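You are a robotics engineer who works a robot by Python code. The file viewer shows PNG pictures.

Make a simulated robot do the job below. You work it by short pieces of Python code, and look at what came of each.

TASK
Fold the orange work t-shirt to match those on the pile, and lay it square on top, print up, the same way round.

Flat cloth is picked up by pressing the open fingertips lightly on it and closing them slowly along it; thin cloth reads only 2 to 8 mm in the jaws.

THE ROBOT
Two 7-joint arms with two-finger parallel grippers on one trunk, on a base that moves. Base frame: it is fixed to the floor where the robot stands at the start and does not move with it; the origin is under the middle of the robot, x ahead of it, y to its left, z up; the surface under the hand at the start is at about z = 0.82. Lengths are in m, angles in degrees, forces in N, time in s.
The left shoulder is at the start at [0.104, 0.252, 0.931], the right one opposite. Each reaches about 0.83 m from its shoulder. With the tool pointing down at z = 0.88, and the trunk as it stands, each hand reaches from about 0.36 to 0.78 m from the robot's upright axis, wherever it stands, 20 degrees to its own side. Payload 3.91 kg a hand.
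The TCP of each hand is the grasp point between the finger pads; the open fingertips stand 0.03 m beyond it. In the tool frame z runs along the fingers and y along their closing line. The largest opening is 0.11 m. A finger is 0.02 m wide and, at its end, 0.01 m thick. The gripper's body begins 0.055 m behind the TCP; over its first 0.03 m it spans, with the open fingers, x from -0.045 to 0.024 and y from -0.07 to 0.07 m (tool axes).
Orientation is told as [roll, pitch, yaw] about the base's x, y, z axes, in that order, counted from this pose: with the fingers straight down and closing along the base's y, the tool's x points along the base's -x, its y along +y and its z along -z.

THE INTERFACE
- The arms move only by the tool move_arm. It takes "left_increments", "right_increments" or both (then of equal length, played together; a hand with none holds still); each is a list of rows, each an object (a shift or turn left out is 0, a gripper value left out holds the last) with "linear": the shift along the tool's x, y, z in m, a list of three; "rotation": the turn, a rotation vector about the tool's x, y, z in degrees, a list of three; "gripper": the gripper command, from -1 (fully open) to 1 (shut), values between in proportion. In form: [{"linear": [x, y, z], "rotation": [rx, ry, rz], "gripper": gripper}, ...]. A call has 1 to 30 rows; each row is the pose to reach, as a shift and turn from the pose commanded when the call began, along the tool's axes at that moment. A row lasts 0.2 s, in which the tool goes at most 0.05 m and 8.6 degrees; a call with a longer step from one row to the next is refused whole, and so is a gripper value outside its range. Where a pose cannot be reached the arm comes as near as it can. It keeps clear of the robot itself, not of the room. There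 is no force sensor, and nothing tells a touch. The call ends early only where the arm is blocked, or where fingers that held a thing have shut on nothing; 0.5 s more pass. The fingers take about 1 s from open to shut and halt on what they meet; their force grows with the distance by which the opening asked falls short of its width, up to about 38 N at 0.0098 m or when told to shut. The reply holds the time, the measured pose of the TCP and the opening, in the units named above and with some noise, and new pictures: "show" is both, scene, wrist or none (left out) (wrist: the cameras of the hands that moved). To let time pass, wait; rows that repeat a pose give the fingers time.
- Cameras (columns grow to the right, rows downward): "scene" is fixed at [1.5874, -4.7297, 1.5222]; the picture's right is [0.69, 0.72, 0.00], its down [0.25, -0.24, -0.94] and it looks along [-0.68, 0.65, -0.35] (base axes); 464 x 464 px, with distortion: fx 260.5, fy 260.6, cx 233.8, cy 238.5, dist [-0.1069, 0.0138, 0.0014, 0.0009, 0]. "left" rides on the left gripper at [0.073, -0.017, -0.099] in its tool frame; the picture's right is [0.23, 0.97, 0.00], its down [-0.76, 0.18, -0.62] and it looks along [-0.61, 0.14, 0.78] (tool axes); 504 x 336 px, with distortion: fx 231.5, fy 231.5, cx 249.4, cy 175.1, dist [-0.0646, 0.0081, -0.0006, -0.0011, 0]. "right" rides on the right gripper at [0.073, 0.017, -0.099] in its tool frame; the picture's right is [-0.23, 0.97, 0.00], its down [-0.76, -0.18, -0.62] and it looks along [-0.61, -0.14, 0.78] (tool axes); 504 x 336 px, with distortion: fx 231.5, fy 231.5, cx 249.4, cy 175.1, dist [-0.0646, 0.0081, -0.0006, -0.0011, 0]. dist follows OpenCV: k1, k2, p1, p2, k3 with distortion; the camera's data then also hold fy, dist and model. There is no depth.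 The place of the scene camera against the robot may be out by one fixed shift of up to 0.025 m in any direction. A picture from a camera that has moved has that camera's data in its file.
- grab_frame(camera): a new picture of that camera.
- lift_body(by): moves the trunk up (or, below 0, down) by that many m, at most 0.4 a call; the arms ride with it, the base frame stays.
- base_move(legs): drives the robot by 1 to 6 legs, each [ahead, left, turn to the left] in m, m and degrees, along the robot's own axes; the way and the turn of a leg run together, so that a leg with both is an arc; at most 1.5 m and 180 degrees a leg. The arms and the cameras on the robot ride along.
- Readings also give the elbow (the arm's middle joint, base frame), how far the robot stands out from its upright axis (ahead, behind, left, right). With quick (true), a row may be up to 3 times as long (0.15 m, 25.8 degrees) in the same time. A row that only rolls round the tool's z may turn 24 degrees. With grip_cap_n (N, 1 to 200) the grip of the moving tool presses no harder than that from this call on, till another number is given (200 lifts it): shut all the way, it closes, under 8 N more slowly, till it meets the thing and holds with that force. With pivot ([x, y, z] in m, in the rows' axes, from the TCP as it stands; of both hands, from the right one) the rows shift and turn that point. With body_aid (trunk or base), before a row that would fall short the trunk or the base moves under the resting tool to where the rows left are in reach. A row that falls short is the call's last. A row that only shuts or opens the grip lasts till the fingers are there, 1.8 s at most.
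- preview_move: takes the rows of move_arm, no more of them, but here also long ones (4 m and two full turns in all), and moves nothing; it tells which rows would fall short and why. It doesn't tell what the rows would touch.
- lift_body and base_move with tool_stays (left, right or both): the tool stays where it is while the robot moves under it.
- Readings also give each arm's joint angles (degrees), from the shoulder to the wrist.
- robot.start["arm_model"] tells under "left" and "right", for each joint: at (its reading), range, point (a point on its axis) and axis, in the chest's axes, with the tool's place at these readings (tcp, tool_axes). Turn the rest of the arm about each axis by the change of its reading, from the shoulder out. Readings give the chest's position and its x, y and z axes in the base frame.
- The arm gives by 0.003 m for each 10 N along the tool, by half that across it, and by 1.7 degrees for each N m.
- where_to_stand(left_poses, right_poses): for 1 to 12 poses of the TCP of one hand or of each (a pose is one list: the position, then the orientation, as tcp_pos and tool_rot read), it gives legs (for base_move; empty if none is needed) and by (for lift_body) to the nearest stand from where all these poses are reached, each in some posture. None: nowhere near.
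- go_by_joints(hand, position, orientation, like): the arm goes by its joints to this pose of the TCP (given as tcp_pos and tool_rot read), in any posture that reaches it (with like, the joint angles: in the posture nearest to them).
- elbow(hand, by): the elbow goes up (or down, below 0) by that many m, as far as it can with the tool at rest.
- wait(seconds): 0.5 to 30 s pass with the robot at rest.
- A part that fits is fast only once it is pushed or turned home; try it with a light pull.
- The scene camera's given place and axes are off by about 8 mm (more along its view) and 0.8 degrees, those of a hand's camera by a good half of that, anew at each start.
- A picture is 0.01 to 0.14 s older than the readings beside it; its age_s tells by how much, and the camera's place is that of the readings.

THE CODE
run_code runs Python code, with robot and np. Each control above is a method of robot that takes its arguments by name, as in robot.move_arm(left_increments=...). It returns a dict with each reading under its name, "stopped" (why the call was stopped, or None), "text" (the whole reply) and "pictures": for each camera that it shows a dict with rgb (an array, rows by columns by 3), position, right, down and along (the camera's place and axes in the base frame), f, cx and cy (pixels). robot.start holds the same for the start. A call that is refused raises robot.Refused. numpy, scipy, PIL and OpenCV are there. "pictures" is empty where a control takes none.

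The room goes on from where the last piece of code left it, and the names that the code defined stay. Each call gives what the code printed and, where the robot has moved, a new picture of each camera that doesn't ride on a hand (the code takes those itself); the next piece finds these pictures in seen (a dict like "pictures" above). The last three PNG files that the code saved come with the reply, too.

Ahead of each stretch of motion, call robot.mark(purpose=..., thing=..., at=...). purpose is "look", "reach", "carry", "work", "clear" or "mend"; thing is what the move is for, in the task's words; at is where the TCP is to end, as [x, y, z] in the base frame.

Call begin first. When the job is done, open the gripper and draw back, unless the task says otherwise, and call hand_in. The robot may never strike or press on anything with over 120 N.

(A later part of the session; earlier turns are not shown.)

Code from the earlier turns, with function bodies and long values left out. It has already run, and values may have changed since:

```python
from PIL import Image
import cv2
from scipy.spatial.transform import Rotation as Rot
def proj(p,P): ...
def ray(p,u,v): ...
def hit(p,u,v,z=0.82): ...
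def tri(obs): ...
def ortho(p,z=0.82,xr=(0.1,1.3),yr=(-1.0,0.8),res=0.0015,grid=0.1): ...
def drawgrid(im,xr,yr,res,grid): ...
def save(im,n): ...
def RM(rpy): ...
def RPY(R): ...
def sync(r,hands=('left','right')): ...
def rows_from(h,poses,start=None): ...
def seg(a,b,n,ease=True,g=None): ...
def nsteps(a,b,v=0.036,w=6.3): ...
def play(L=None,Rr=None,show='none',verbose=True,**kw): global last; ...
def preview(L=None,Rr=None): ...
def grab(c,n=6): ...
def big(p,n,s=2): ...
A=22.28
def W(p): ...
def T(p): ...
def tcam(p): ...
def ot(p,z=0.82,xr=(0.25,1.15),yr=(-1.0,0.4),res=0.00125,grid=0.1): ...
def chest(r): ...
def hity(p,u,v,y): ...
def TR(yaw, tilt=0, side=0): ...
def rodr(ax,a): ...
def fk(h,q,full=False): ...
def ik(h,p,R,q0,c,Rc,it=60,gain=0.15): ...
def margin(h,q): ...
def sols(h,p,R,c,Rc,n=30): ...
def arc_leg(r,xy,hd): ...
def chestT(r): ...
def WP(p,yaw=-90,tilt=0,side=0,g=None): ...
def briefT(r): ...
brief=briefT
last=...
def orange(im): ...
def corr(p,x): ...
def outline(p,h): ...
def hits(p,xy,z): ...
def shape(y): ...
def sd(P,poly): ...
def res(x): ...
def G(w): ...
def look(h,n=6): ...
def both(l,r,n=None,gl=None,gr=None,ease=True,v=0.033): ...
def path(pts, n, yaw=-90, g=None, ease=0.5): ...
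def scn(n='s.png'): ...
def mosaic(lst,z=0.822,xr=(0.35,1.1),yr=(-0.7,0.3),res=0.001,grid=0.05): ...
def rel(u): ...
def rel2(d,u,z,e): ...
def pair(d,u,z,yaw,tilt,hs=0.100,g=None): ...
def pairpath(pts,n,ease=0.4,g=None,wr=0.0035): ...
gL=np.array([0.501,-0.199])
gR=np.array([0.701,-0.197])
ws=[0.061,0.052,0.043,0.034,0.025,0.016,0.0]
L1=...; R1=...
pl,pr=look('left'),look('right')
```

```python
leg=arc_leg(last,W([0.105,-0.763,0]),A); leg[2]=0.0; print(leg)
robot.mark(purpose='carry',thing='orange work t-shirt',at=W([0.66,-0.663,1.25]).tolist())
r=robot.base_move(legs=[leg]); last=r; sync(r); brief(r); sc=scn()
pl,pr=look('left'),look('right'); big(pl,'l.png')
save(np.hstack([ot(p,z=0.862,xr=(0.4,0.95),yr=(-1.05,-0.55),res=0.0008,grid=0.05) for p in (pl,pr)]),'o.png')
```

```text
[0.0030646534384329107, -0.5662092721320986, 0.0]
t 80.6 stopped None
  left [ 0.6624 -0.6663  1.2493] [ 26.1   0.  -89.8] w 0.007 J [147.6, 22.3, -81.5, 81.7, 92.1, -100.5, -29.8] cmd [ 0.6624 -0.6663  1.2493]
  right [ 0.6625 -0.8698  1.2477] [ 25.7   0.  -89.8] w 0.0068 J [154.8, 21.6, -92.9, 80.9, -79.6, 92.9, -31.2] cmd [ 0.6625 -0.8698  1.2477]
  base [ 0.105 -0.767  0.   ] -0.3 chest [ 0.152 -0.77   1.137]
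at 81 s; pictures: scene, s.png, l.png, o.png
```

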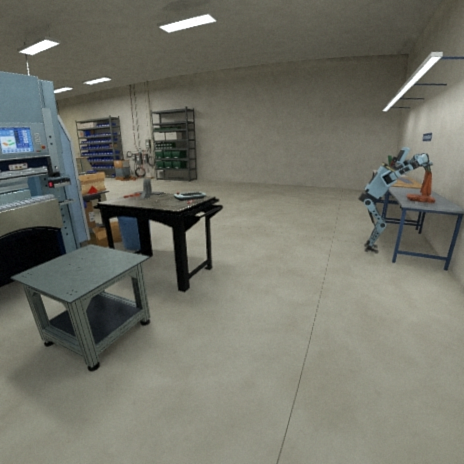

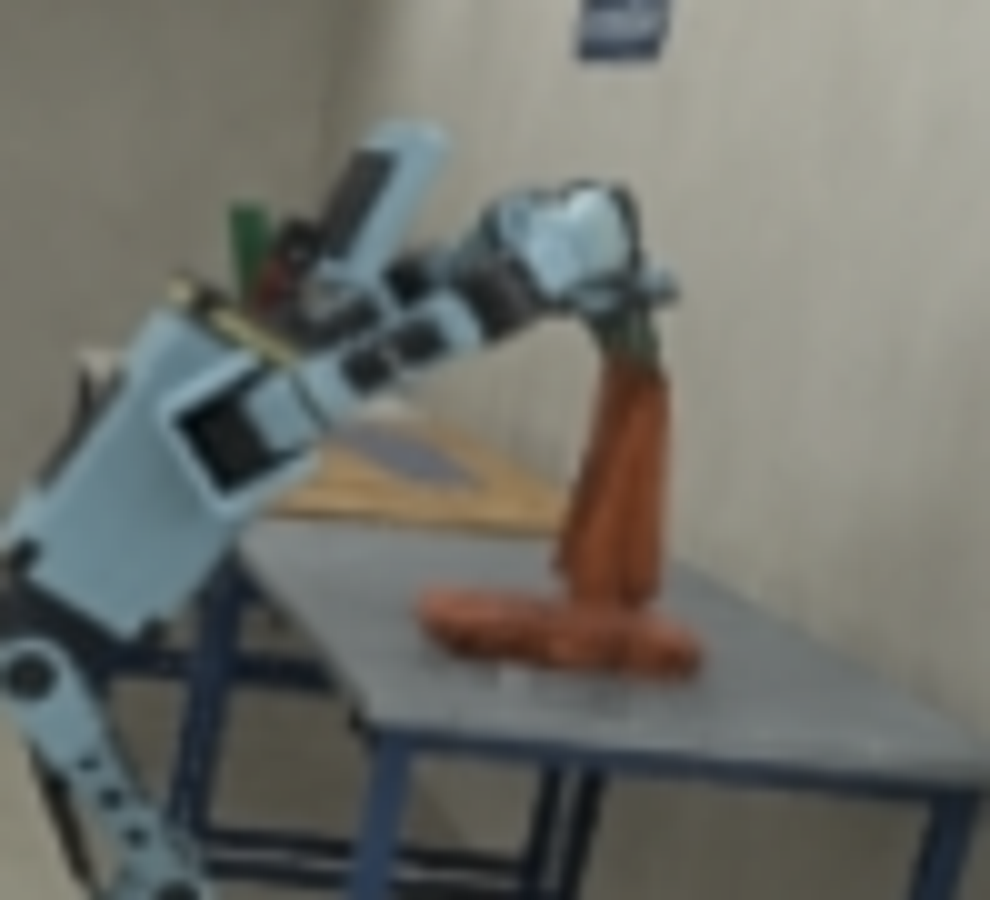

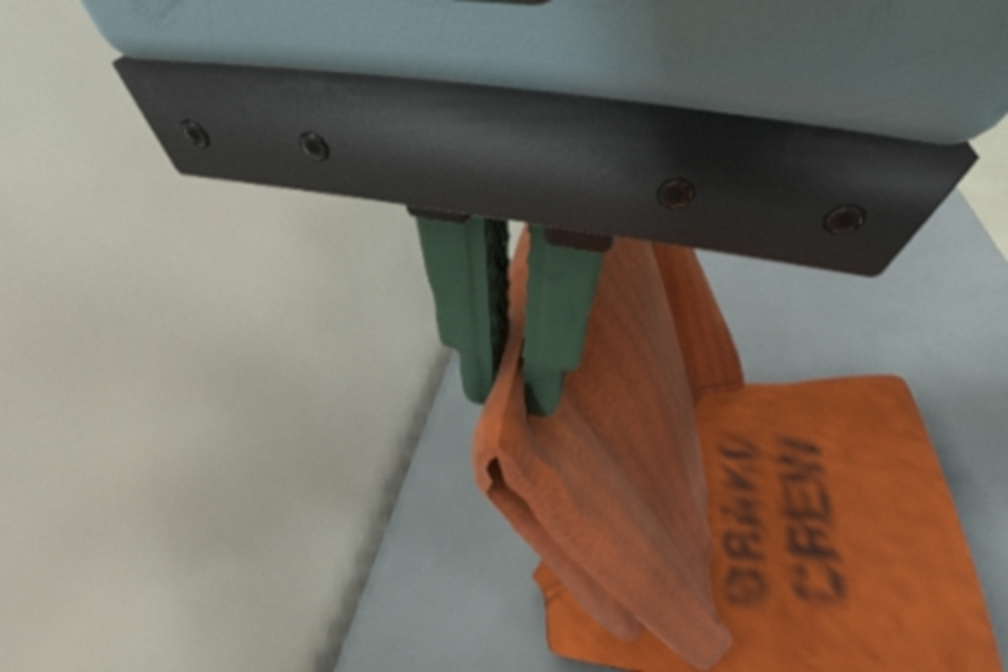

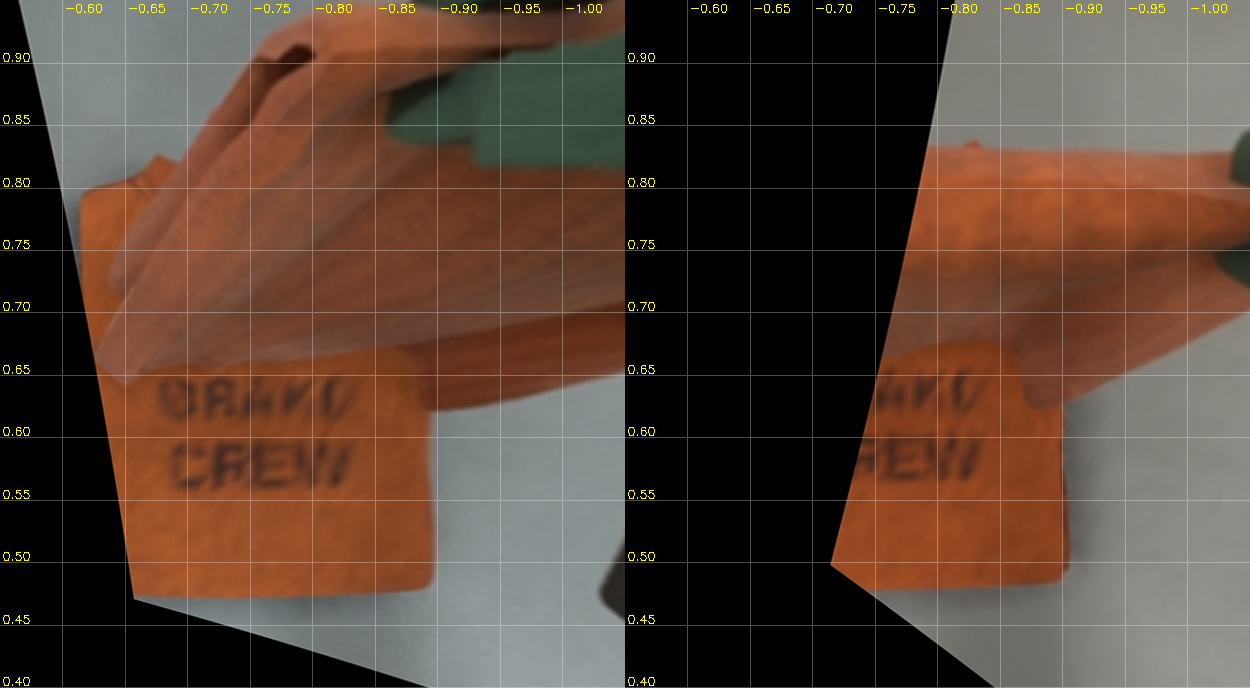

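```python
L2,R2=pairpath([(0.6625,-0.768,1.2493,-89.8,26,0.1015),(0.77,-0.761,1.245,-89,36,0.1015),(0.845,-0.756,1.228,-88.3,42,0.1015),(0.862,-0.755,1.190,-88.3,42,0.1015)],15,ease=0.7)
pv=preview(L2,R2)
if 'every row' in pv['text']:
    robot.mark(purpose='carry',thing='orange work t-shirt',at=L2[-1][0].tolist())
    r=play(L2,R2); sc=scn()
    pl,pr=look('left'),look('right'); big(pl,'l.png'); big(pr,'r.png')
```

```text
every row is in reach
t 84.9 stopped None
  left [ 0.8579 -0.6527  1.1902] [ 42.1   0.1 -88.4] w 0.007 J [136.4, 9.1, -86.8, 46.0, 72.4, -74.5, -49.8] cmd [ 0.859  -0.6535  1.19  ]
  right [ 0.864  -0.8557  1.1892] [ 42.    0.  -88.2] w 0.0068 J [139.4, 2.7, -96.7, 37.4, -95.5, 68.7, -54.8] cmd [ 0.865  -0.8565  1.1885]
  base [ 0.105 -0.767  0.   ] -0.3 chest [ 0.151 -0.769  1.136]
at 86 s; pictures: scene, s.png, l.png, r.png
```

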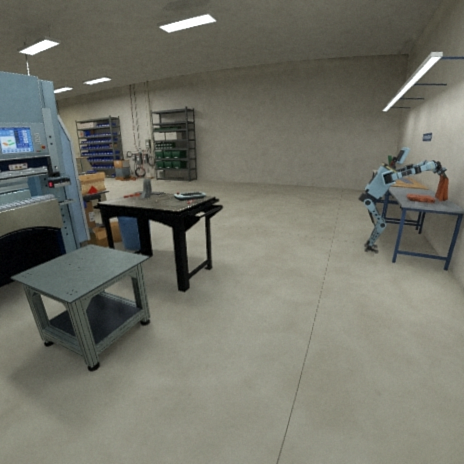

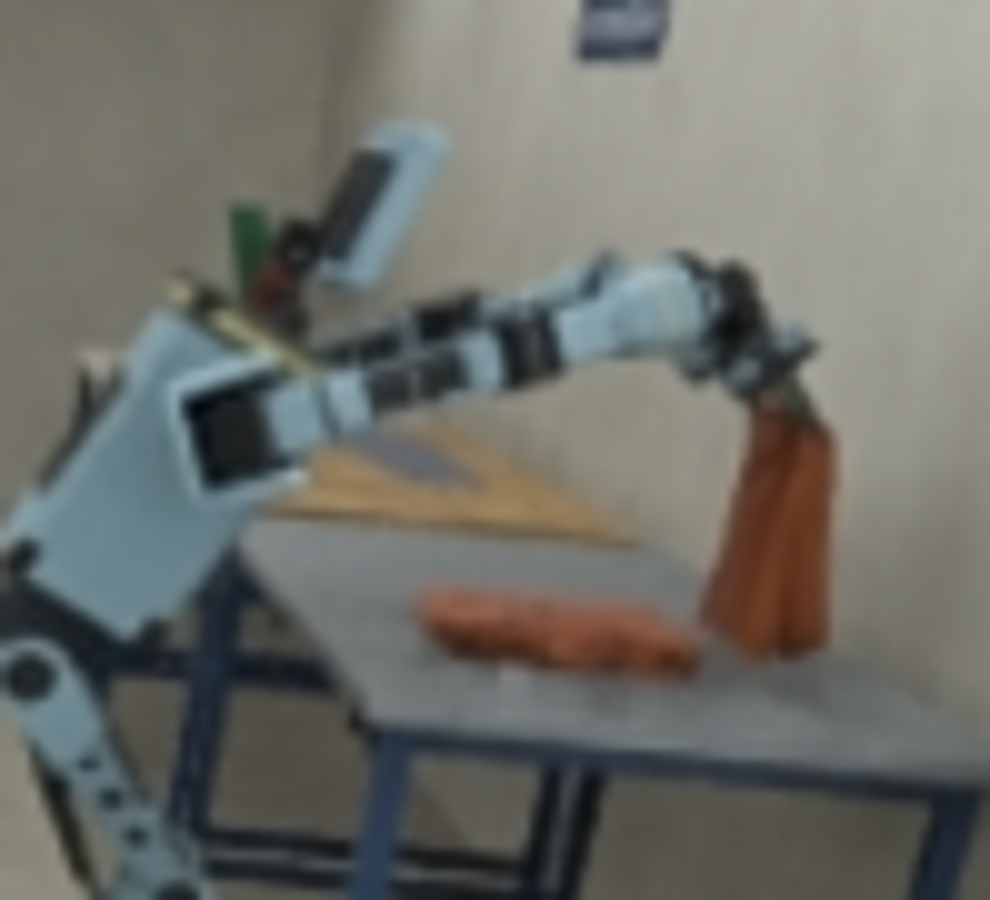

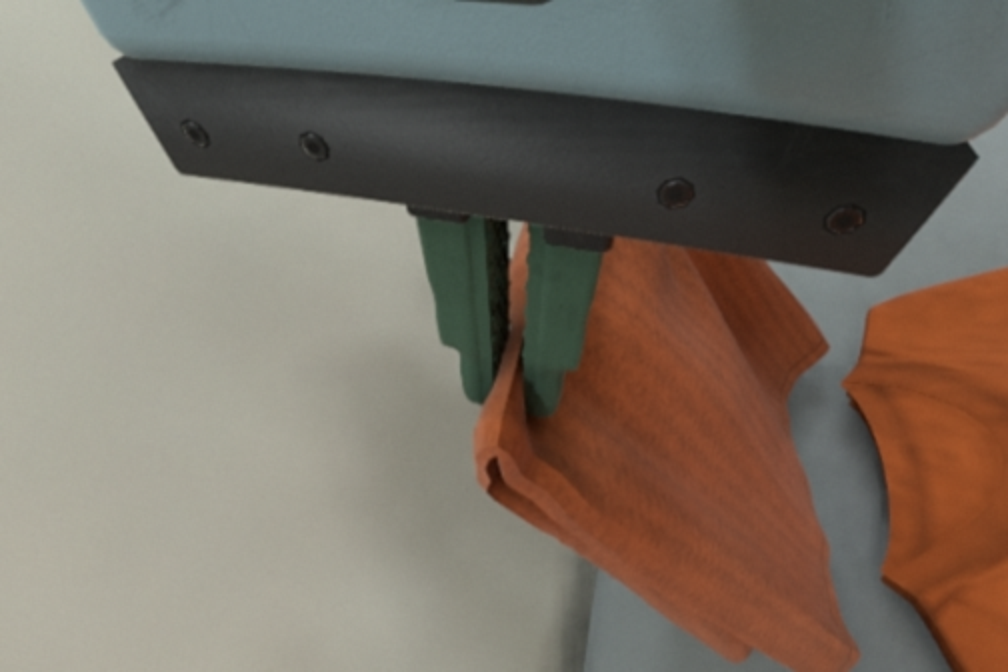

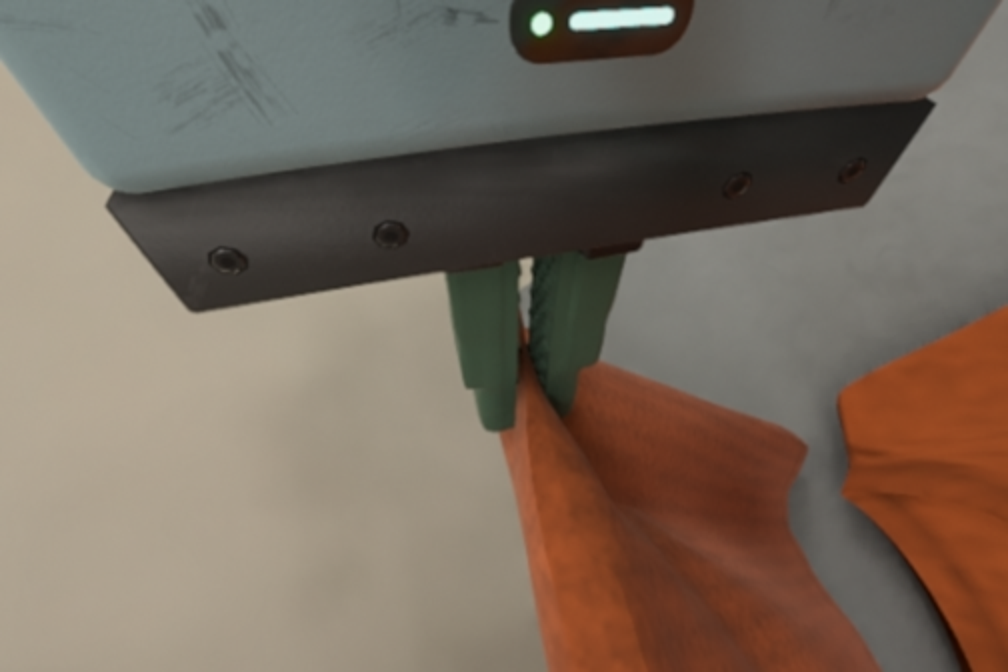

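```python
def px(a,b): return 503-(a+0.5)/2+0.5,335-(b+0.5)/2+0.5
for n,a,b in [('hem corner',(828,347),(808,447)),('pile collar tip R',(842,385),(842,492)),('pile shoulder R',(869,310),(838,397))]:
    print(n,*tri([(tcam(pl),*px(*a)),(tcam(pr),*px(*b))]))
```

```text
hem corner [ 0.8427088  -0.87269952  0.84737173] [np.float64(0.00265858639632646), np.float64(0.002658586396326538)]
pile collar tip R [ 0.83853861 -0.83506991  0.84059302] [np.float64(0.002484791973109974), np.float64(0.0024847919731097335)]
pile shoulder R [ 0.80424075 -0.89584668  0.8567502 ] [np.float64(0.0027512873381185976), np.float64(0.002751287338118584)]
at 86 s; pictures: none, as the robot has not moved
```

```python
L3,R3=pairpath([(0.862,-0.755,1.190,-88.3,42,0.1015),(0.842,-0.7555,1.172,-88.3,42,0.1015),(0.775,-0.757,1.135,-88.3,40,0.1015),(0.68,-0.760,1.068,-88.3,37,0.1015),(0.59,-0.763,0.988,-88.3,34,0.1015),(0.53,-0.7645,0.935,-88.3,31,0.1015),(0.498,-0.765,0.914,-88.3,29,0.1015)],27,ease=0.4)
pv=preview(L3,R3)
if 'every row' in pv['text']:
    robot.mark(purpose='carry',thing='orange work t-shirt',at=L3[-1][0].tolist())
    r=play(L3,R3); sc=scn()
    pl,pr=look('left'),look('right'); big(pl,'l.png'); big(pr,'r.png')
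```

```text
every row is in reach
t 91.7 stopped None
  left [ 0.4954 -0.663   0.9167] [ 29.9  -0.  -88.2] w 0.0074 J [119.4, 31.4, -102.5, 139.5, 54.3, -92.5, 22.1] cmd [ 0.495  -0.6635  0.914 ]
  right [ 0.5018 -0.8658  0.9145] [ 29.5   0.2 -88.3] w 0.007 J [131.2, 27.4, -113.7, 137.6, -123.2, 79.9, 24.4] cmd [ 0.501  -0.8665  0.9125]
  base [ 0.105 -0.767  0.   ] -0.3 chest [ 0.151 -0.769  1.138]
at 92 s; pictures: scene, s.png, l.png, r.png
```

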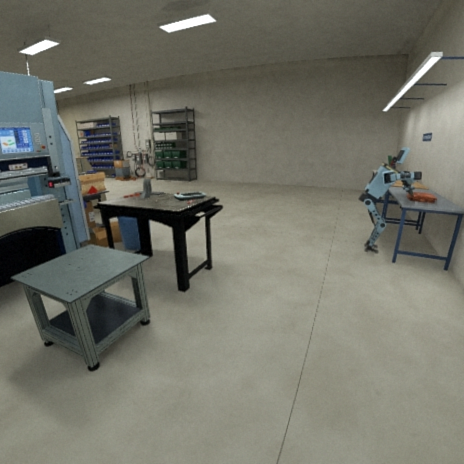

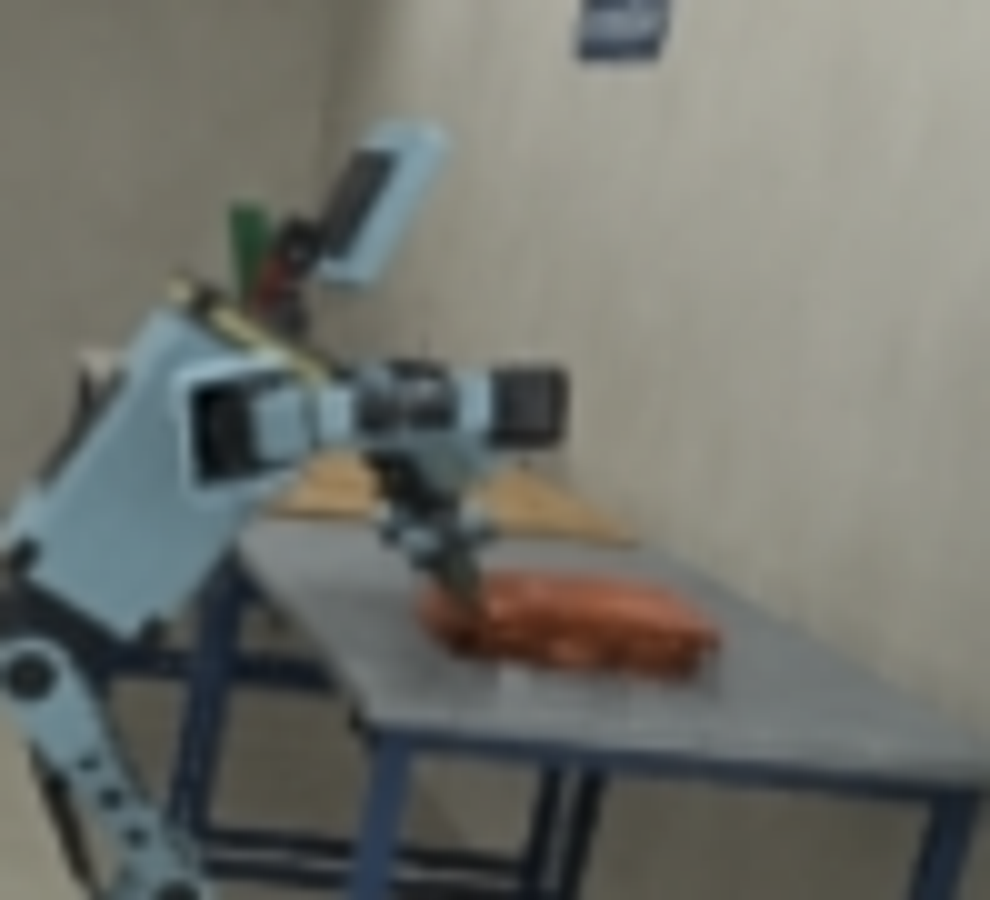

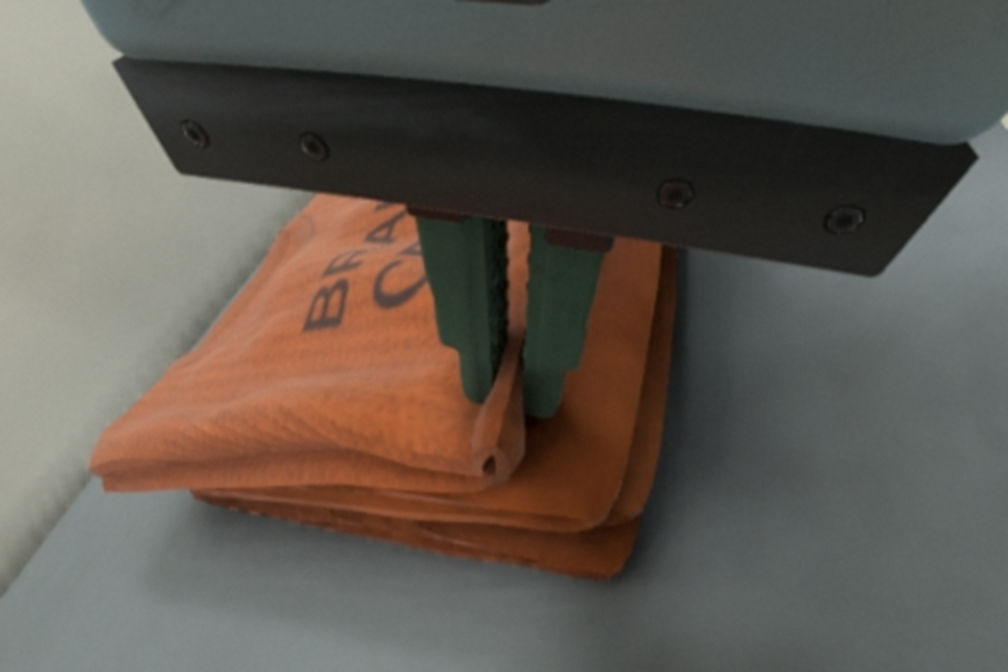

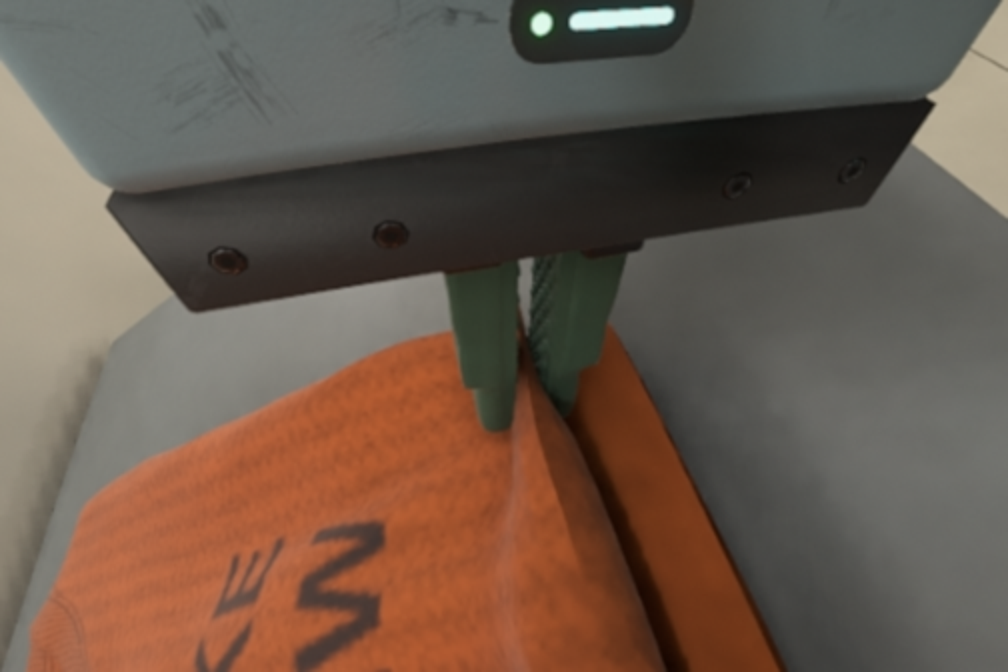

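```python
tl,tr_=tcam(pl),tcam(pr)
for n,p,a in [('pile top near edge L',tl,(630,430)),('pile top near edge L2',tl,(655,300)),('pile corner L',tl,(598,527)),('pile near R',tr_,(615,328)),('pile near R2',tr_,(700,490)),('pile near R3',tr_,(785,665))]:
    print(n,[hit(p,*px(*a),z).round(3) for z in (0.865,0.878)])
print('bottom corner',hit(tl,*px(615,577),0.825).round(3),hit(tl,*px(195,498),0.825).round(3))
for n,p,a in [('shirt fold L',tl,(520,465)),('shoulder L',tl,(92,468)),('hem L',tl,(104,490)),('side L',tl,(300,485)),('side R',tr_,(400,342)),('shoulder R',tr_,(88,503)),('fold mid',tr_,(650,640)),('C bottom',tl,(405,300)),('B',tl,(325,330)),('W',tr_,(382,522))]:
    print(n,[hit(p,*px(*a),z).round(3) for z in (0.875,0.89,0.905)])
save(np.hstack([ot(p,z=0.885,xr=(0.4,0.95),yr=(-1.0,-0.55),res=0.0008,grid=0.05) for p in (pl,pr)]),'o.png')
```

```text
pile top near edge L [array([ 0.478, -0.655,  0.865]), array([ 0.473, -0.647,  0.878])]
pile top near edge L2 [array([ 0.474, -0.708,  0.865]), array([ 0.469, -0.696,  0.878])]
pile corner L [array([ 0.483, -0.624,  0.865]), array([ 0.478, -0.62 ,  0.878])]
pile near R [array([ 0.483, -0.886,  0.865]), array([ 0.482, -0.877,  0.878])]
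pile near R2 [array([ 0.478, -0.823,  0.865]), array([ 0.477, -0.82 ,  0.878])]
pile near R3 [array([ 0.476, -0.779,  0.865]), array([ 0.475, -0.78 ,  0.878])]
bottom corner [ 0.492 -0.62   0.825] [ 0.806 -0.62   0.825]
shirt fold L [array([ 0.507, -0.637,  0.875]), array([ 0.497, -0.631,  0.89 ]), array([ 0.487, -0.624,  0.905])]
shoulder L [array([ 0.877, -0.614,  0.875]), array([ 0.819, -0.611,  0.89 ]), array([ 0.761, -0.607,  0.905])]
hem L [array([ 0.821, -0.602,  0.875]), array([ 0.771, -0.6  ,  0.89 ]), array([ 0.72 , -0.598,  0.905])]
side L [array([ 0.612, -0.623,  0.875]), array([ 0.588, -0.619,  0.89 ]), array([ 0.564, -0.614,  0.905])]
side R [array([ 0.574, -0.921,  0.875]), array([ 0.562, -0.907,  0.89 ]), array([ 0.55 , -0.893,  0.905])]
shoulder R [array([ 0.85 , -0.928,  0.875]), array([ 0.809, -0.913,  0.89 ]), array([ 0.767, -0.898,  0.905])]
fold mid [array([ 0.503, -0.791,  0.875]), array([ 0.499, -0.791,  0.89 ]), array([ 0.495, -0.791,  0.905])]
C bottom [array([ 0.606, -0.727,  0.875]), array([ 0.583, -0.709,  0.89 ]), array([ 0.56 , -0.69 ,  0.905])]
B [array([ 0.667, -0.715,  0.875]), array([ 0.636, -0.699,  0.89 ]), array([ 0.605, -0.682,  0.905])]
W [array([ 0.588, -0.845,  0.875]), array([ 0.575, -0.839,  0.89 ]), array([ 0.561, -0.834,  0.905])]
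at 92 s; pictures: o.png
```

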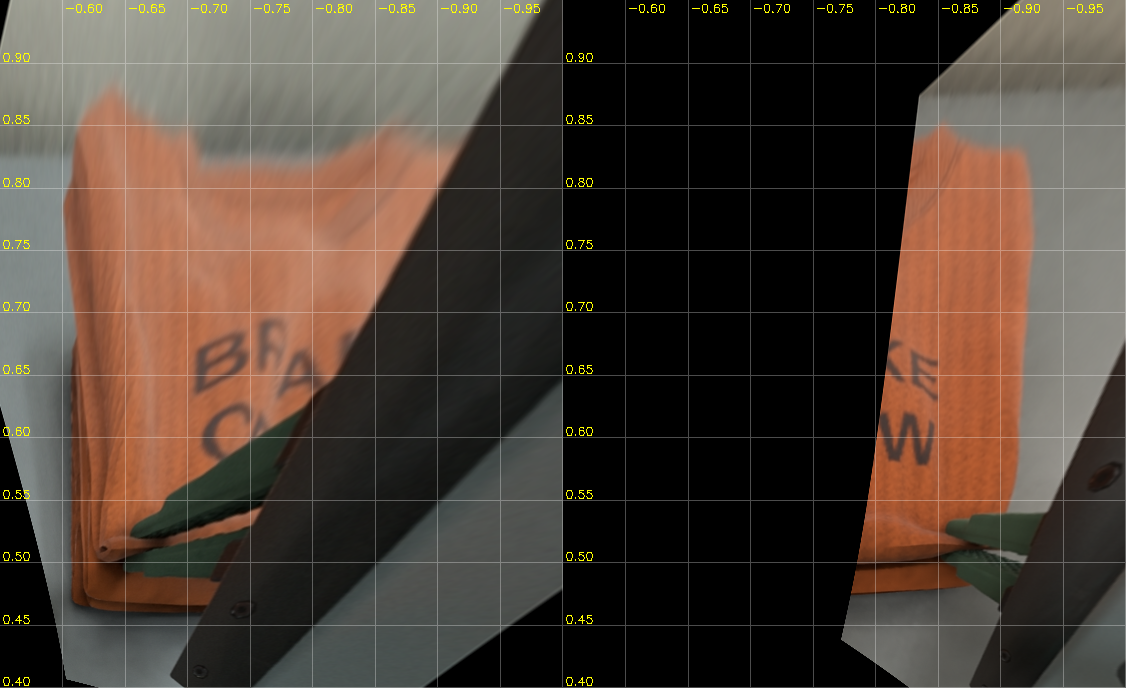

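```python
L4,R4=pairpath([(0.498,-0.765,0.914,-88.3,29,0.1015),(0.494,-0.7645,0.921,-88.3,28,0.1015),(0.482,-0.762,0.920,-88.3,26,0.1015)],5,ease=0.4)
pv=preview(L4,R4)
if 'every row' in pv['text']:
    robot.mark(purpose='carry',thing='orange work t-shirt',at=L4[-1][0].tolist())
    r=play(L4,R4); sc=scn()
    pl,pr=look('left'),look('right'); big(pl,'l.png'); big(pr,'r.png')
```

```text
every row is in reach
t 93.2 stopped None
  left [ 0.4786 -0.6596  0.921 ] [ 26.3   0.  -88.3] w 0.007 J [120.3, 32.2, -101.3, 141.2, 59.4, -91.9, 22.5] cmd [ 0.479  -0.6605  0.92  ]
  right [ 0.4846 -0.863   0.9189] [ 26.4   0.  -88.4] w 0.0068 J [131.6, 26.8, -111.8, 138.8, -118.5, 80.4, 24.8] cmd [ 0.485  -0.8635  0.9185]
  base [ 0.105 -0.767  0.   ] -0.3 chest [ 0.151 -0.769  1.138]
at 93 s; pictures: scene, s.png, l.png, r.png
```

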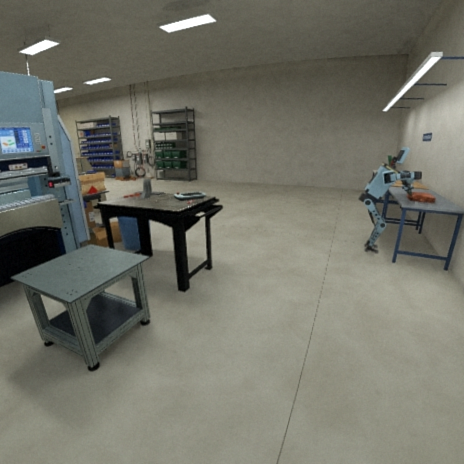

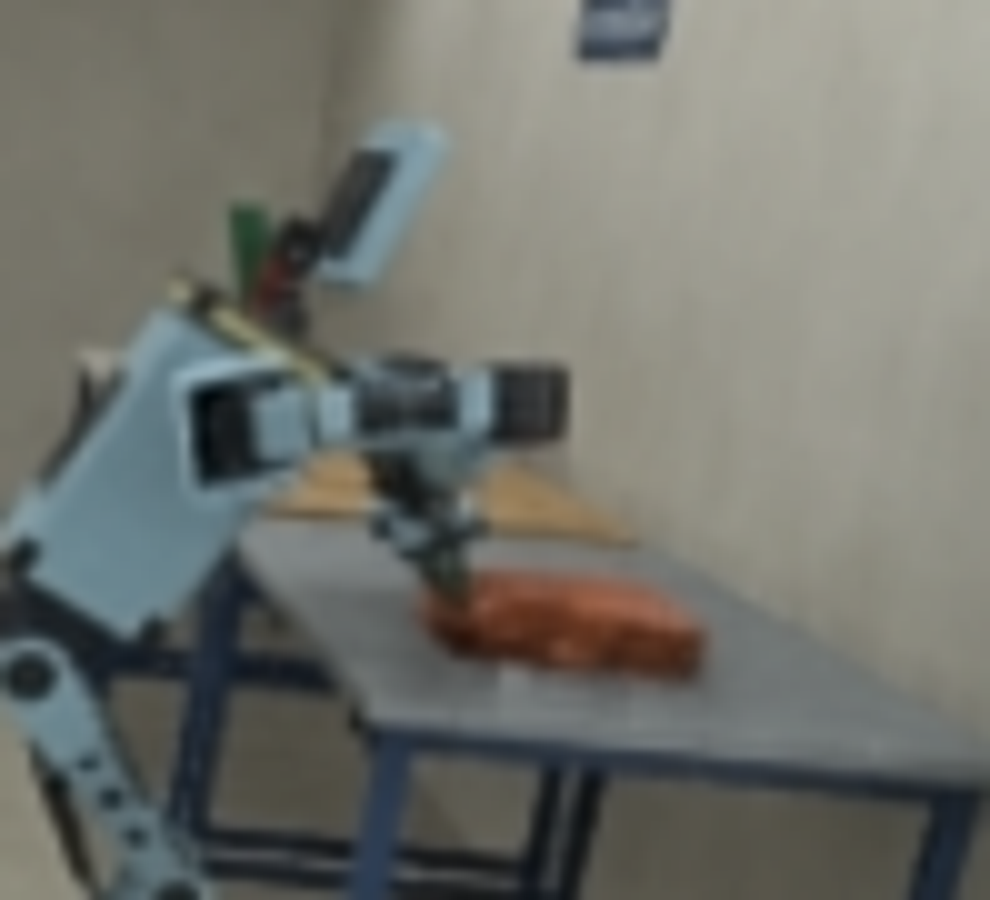

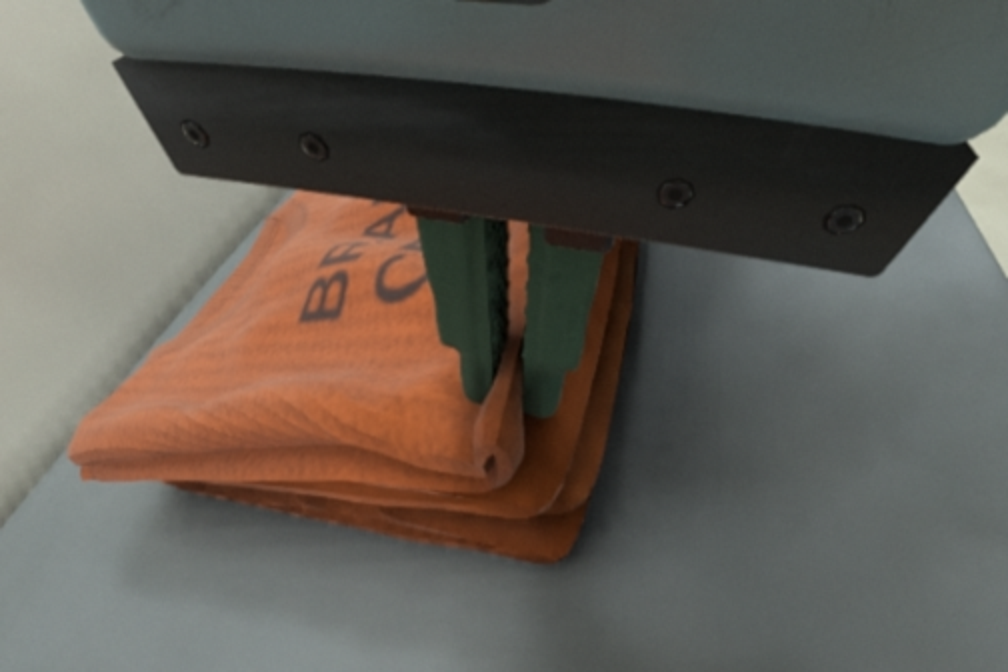

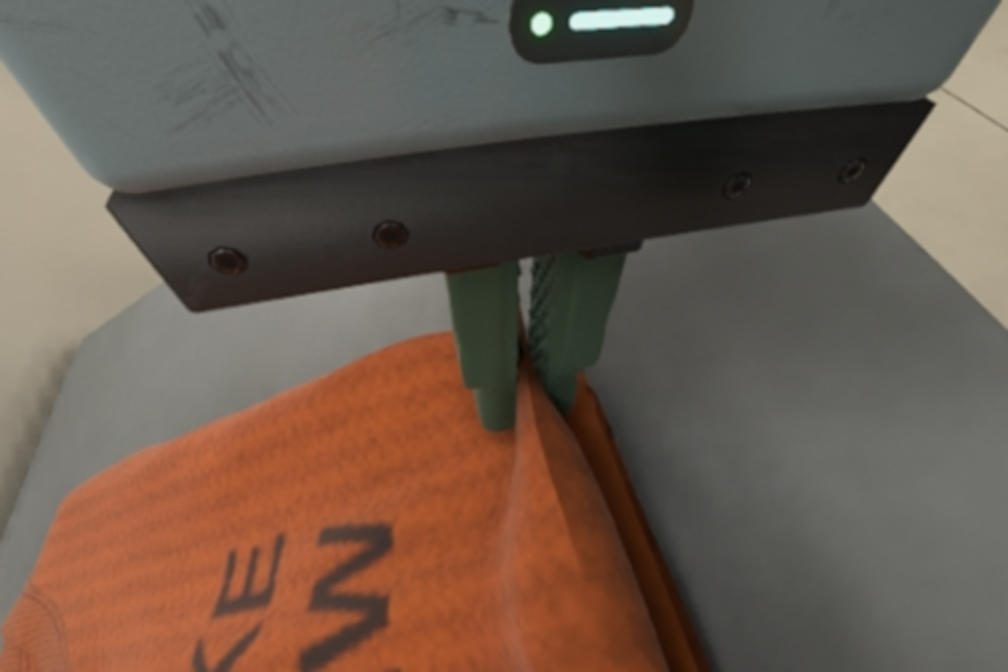

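```python
rl=[(0.479,-0.762,0.922,-88.3,24,0.1015),(0.476,-0.762,0.925,-88.3,22,0.1015),(0.473,-0.762,0.929,-88.3,20,0.1015),(0.468,-0.762,0.938,-88.3,17,0.1015),(0.462,-0.762,0.955,-88.3,13,0.1015)]
L5=[pair(*k,g=G(0.04))[0] for k in rl]; R5=[pair(*k,g=G(0.04))[1] for k in rl]
a=T(L5[-1][0]); b=T(R5[-1][0])
L5+=path([[*a,13,-88.3],[0.462,-0.645,1.02,7,-72],[0.468,-0.61,1.10,2,-38],[0.475,-0.58,1.16,0,-10]],14,g=-1,ease=0.25)
R5+=path([[*b,13,-88.3],[0.467,-0.875,1.02,7,-70],[0.47,-0.90,1.10,2,-32],[0.475,-0.92,1.16,0,0]],14,g=-1,ease=0.25)
pv=preview(L5,R5)
if 'every row' in pv['text']:
    robot.mark(purpose='clear',thing='orange work t-shirt',at=L5[-1][0].tolist())
    r=play(L5,R5); sc=scn()
    pl,pr=look('left',10),look('right',10); big(pl,'l.png'); big(pr,'r.png')
```

```text
every row is in reach
t 97.5 stopped None
  left [ 0.4744 -0.5787  1.1604] [ 0.   0.  -9.8] w 0.11 J [147.2, 46.2, -82.1, 117.9, 122.8, -105.0, 68.0] cmd [ 0.475 -0.58   1.16 ]
  right [ 0.4743 -0.9189  1.1605] [-0.3  0.1  0. ] w 0.1096 J [144.3, 38.6, -78.9, 115.6, -58.1, 104.9, -96.9] cmd [ 0.475 -0.92   1.16 ]
  base [ 0.105 -0.767  0.   ] -0.3 chest [ 0.151 -0.769  1.137]
at 97 s; pictures: scene, s.png, l.png, r.png
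```

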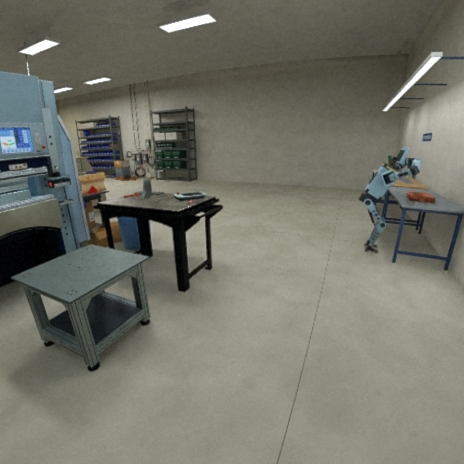

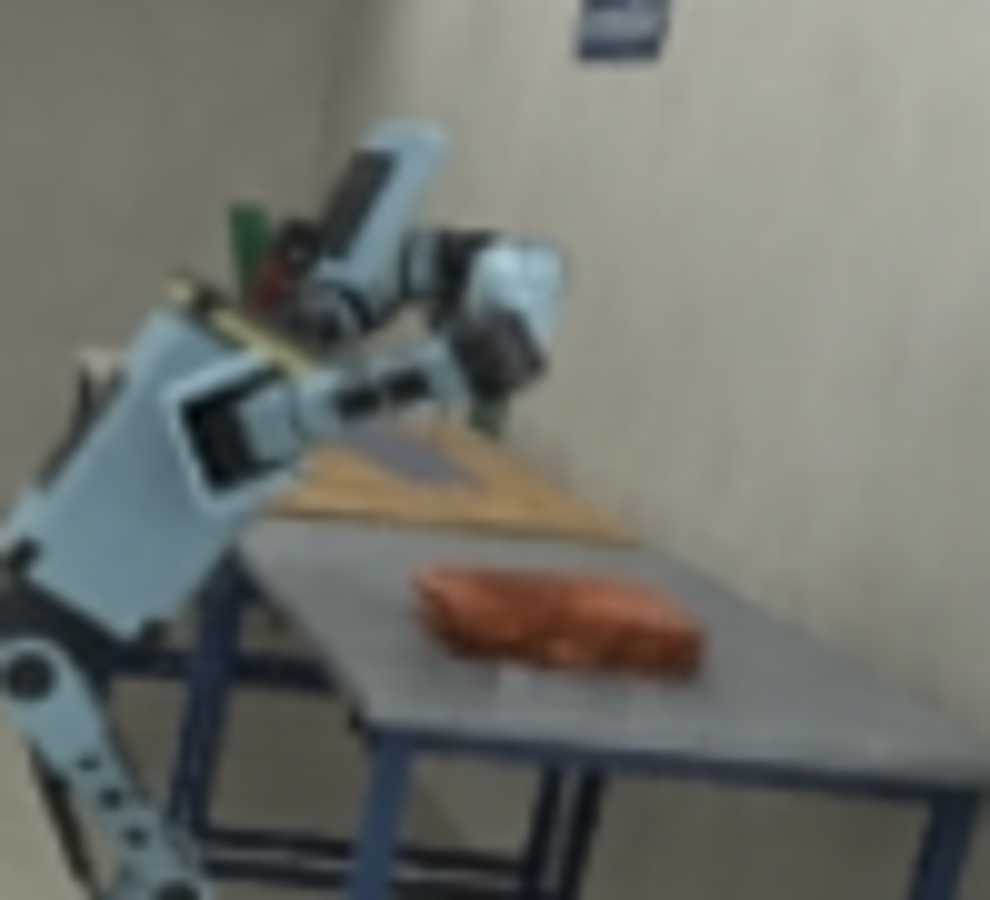

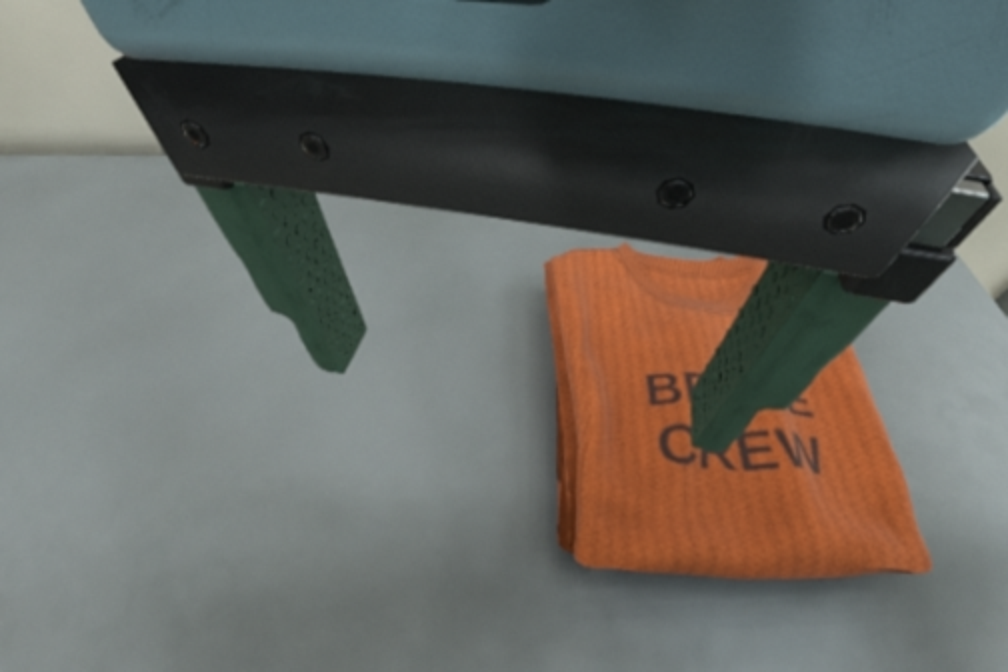

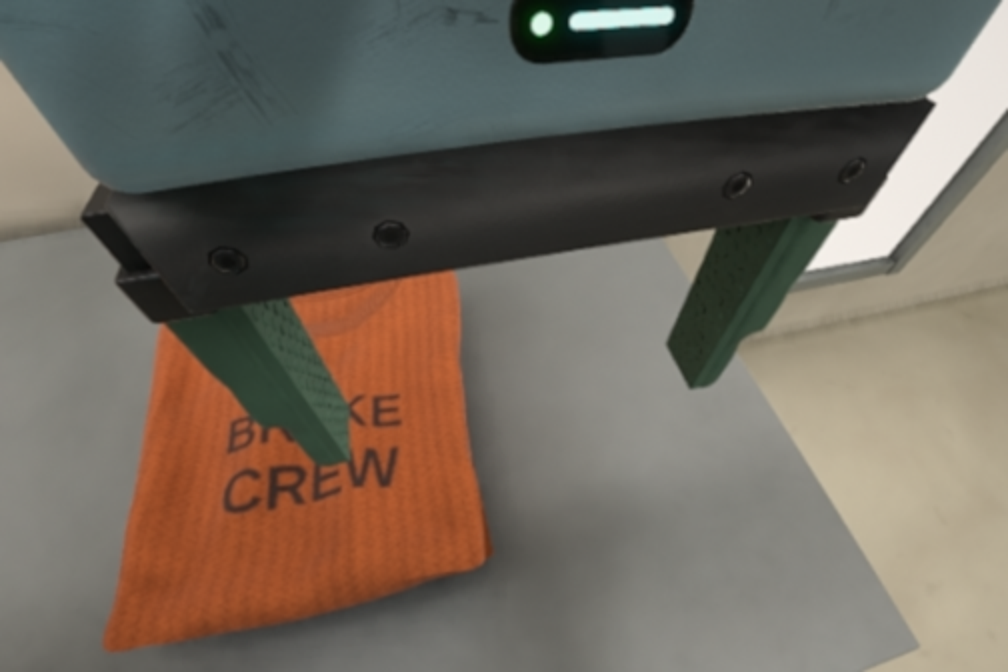

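```python
tl,tr_=tcam(pl),tcam(pr)
for n,a,b in [('near L',(582,565),(108,648)),('near R',(930,570),(484,565)),('B bottom left',(650,405),(229,452)),('W top right',(820,440),(397,448)),('E top right',(811,399),(401,395))]:
    X,e=tri([(tl,*px(*a)),(tr_,*px(*b))]); print(n,X.round(3),np.round(e,4))
xr=(0.4,0.9);yr=(-1.0,-0.52);rs=0.0008
ims=[]
for p in (pl,pr):
    im=ot(p,z=0.895,xr=xr,yr=yr,res=rs,grid=0.05)
    P=np.array([(0.474,-0.630),(0.483,-0.902),(0.812,-0.895),(0.833,-0.82),(0.826,-0.676),(0.80,-0.616)])
    cv2.polylines(im,[np.stack([(yr[1]-P[:,1])/rs,(xr[1]-P[:,0])/rs],1).astype(np.int32)],True,(0,255,255),1); ims.append(im)
save(np.hstack(ims),'o.png')
Image.fromarray(pl['rgb'][::-1,::-1][110:305,255:480]).resize((1125,975),Image.LANCZOS).save('l.png')
```

```text
near L [ 0.463 -0.632  0.894] [0.0011 0.0011]
near R [ 0.469 -0.896  0.886] [0.0002 0.0002]
B bottom left [ 0.598 -0.697  0.89 ] [0.0009 0.0009]
W top right [ 0.571 -0.841  0.892] [0.0014 0.0014]
E top right [ 0.617 -0.848  0.892] [0.0058 0.0058]
at 97 s; pictures: o.png, l.png
```

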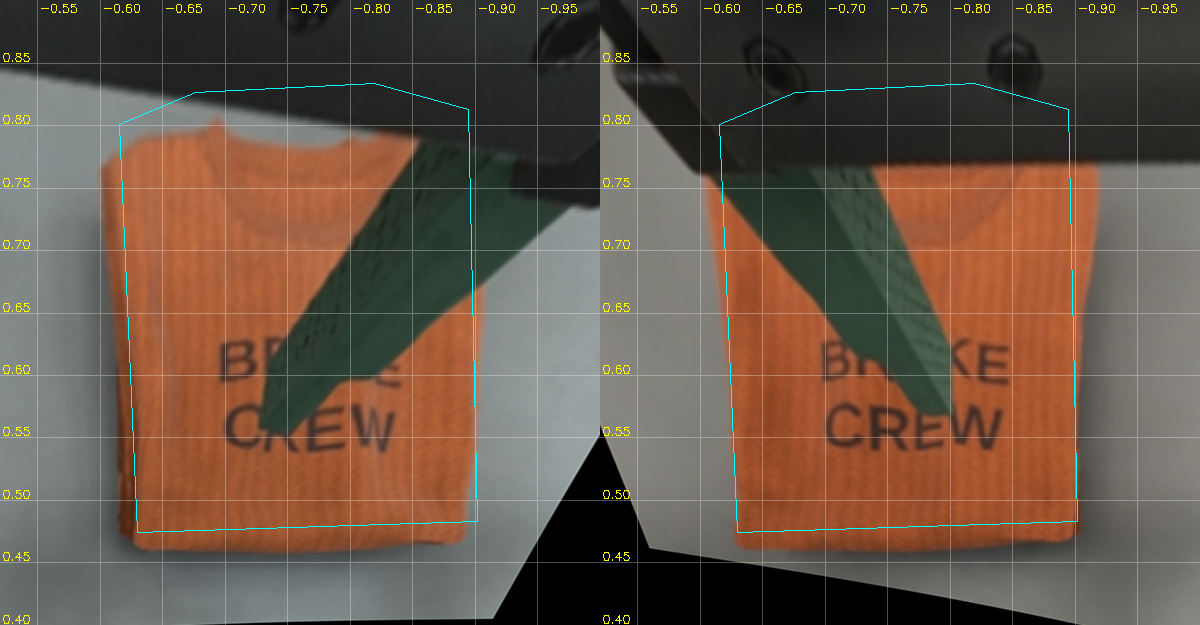

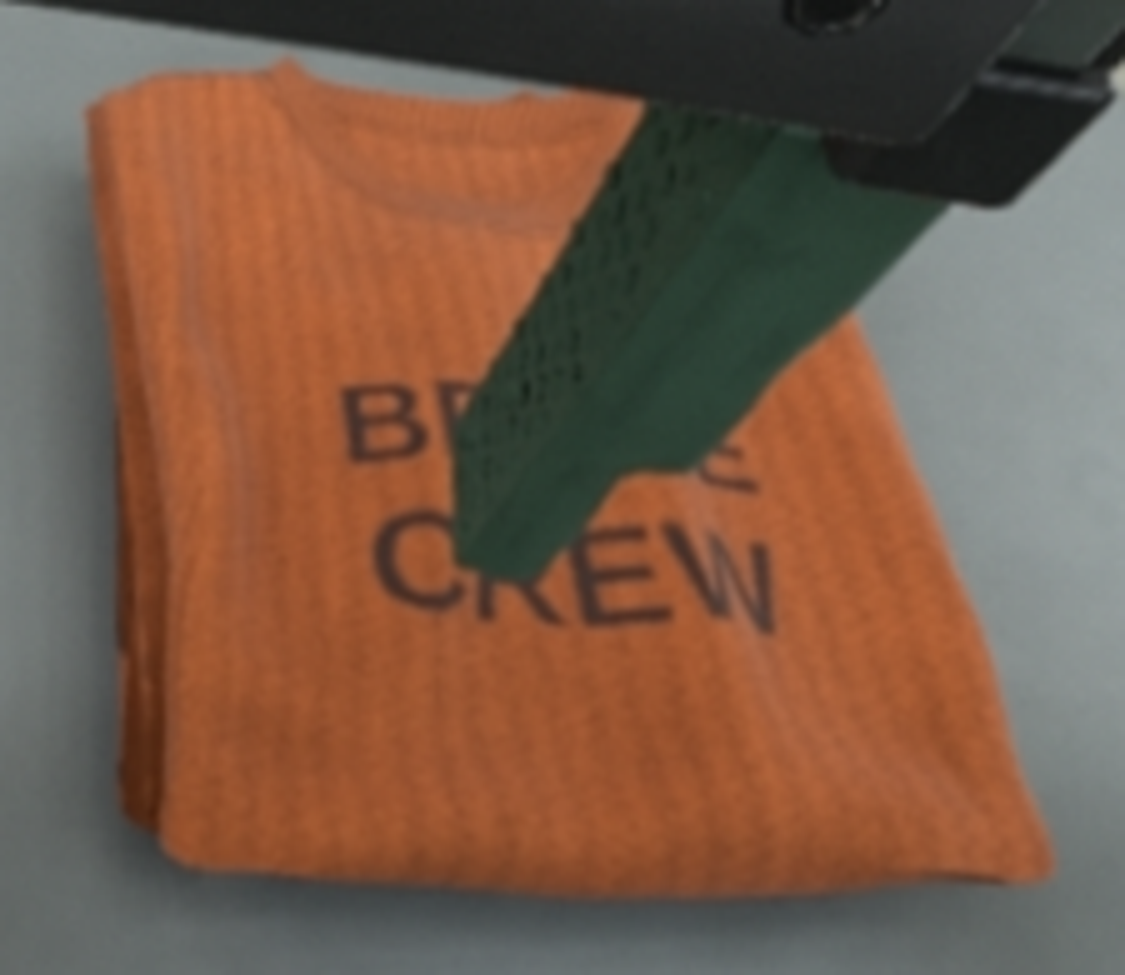

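Request:
hand_in()

```text
Handed in.
```

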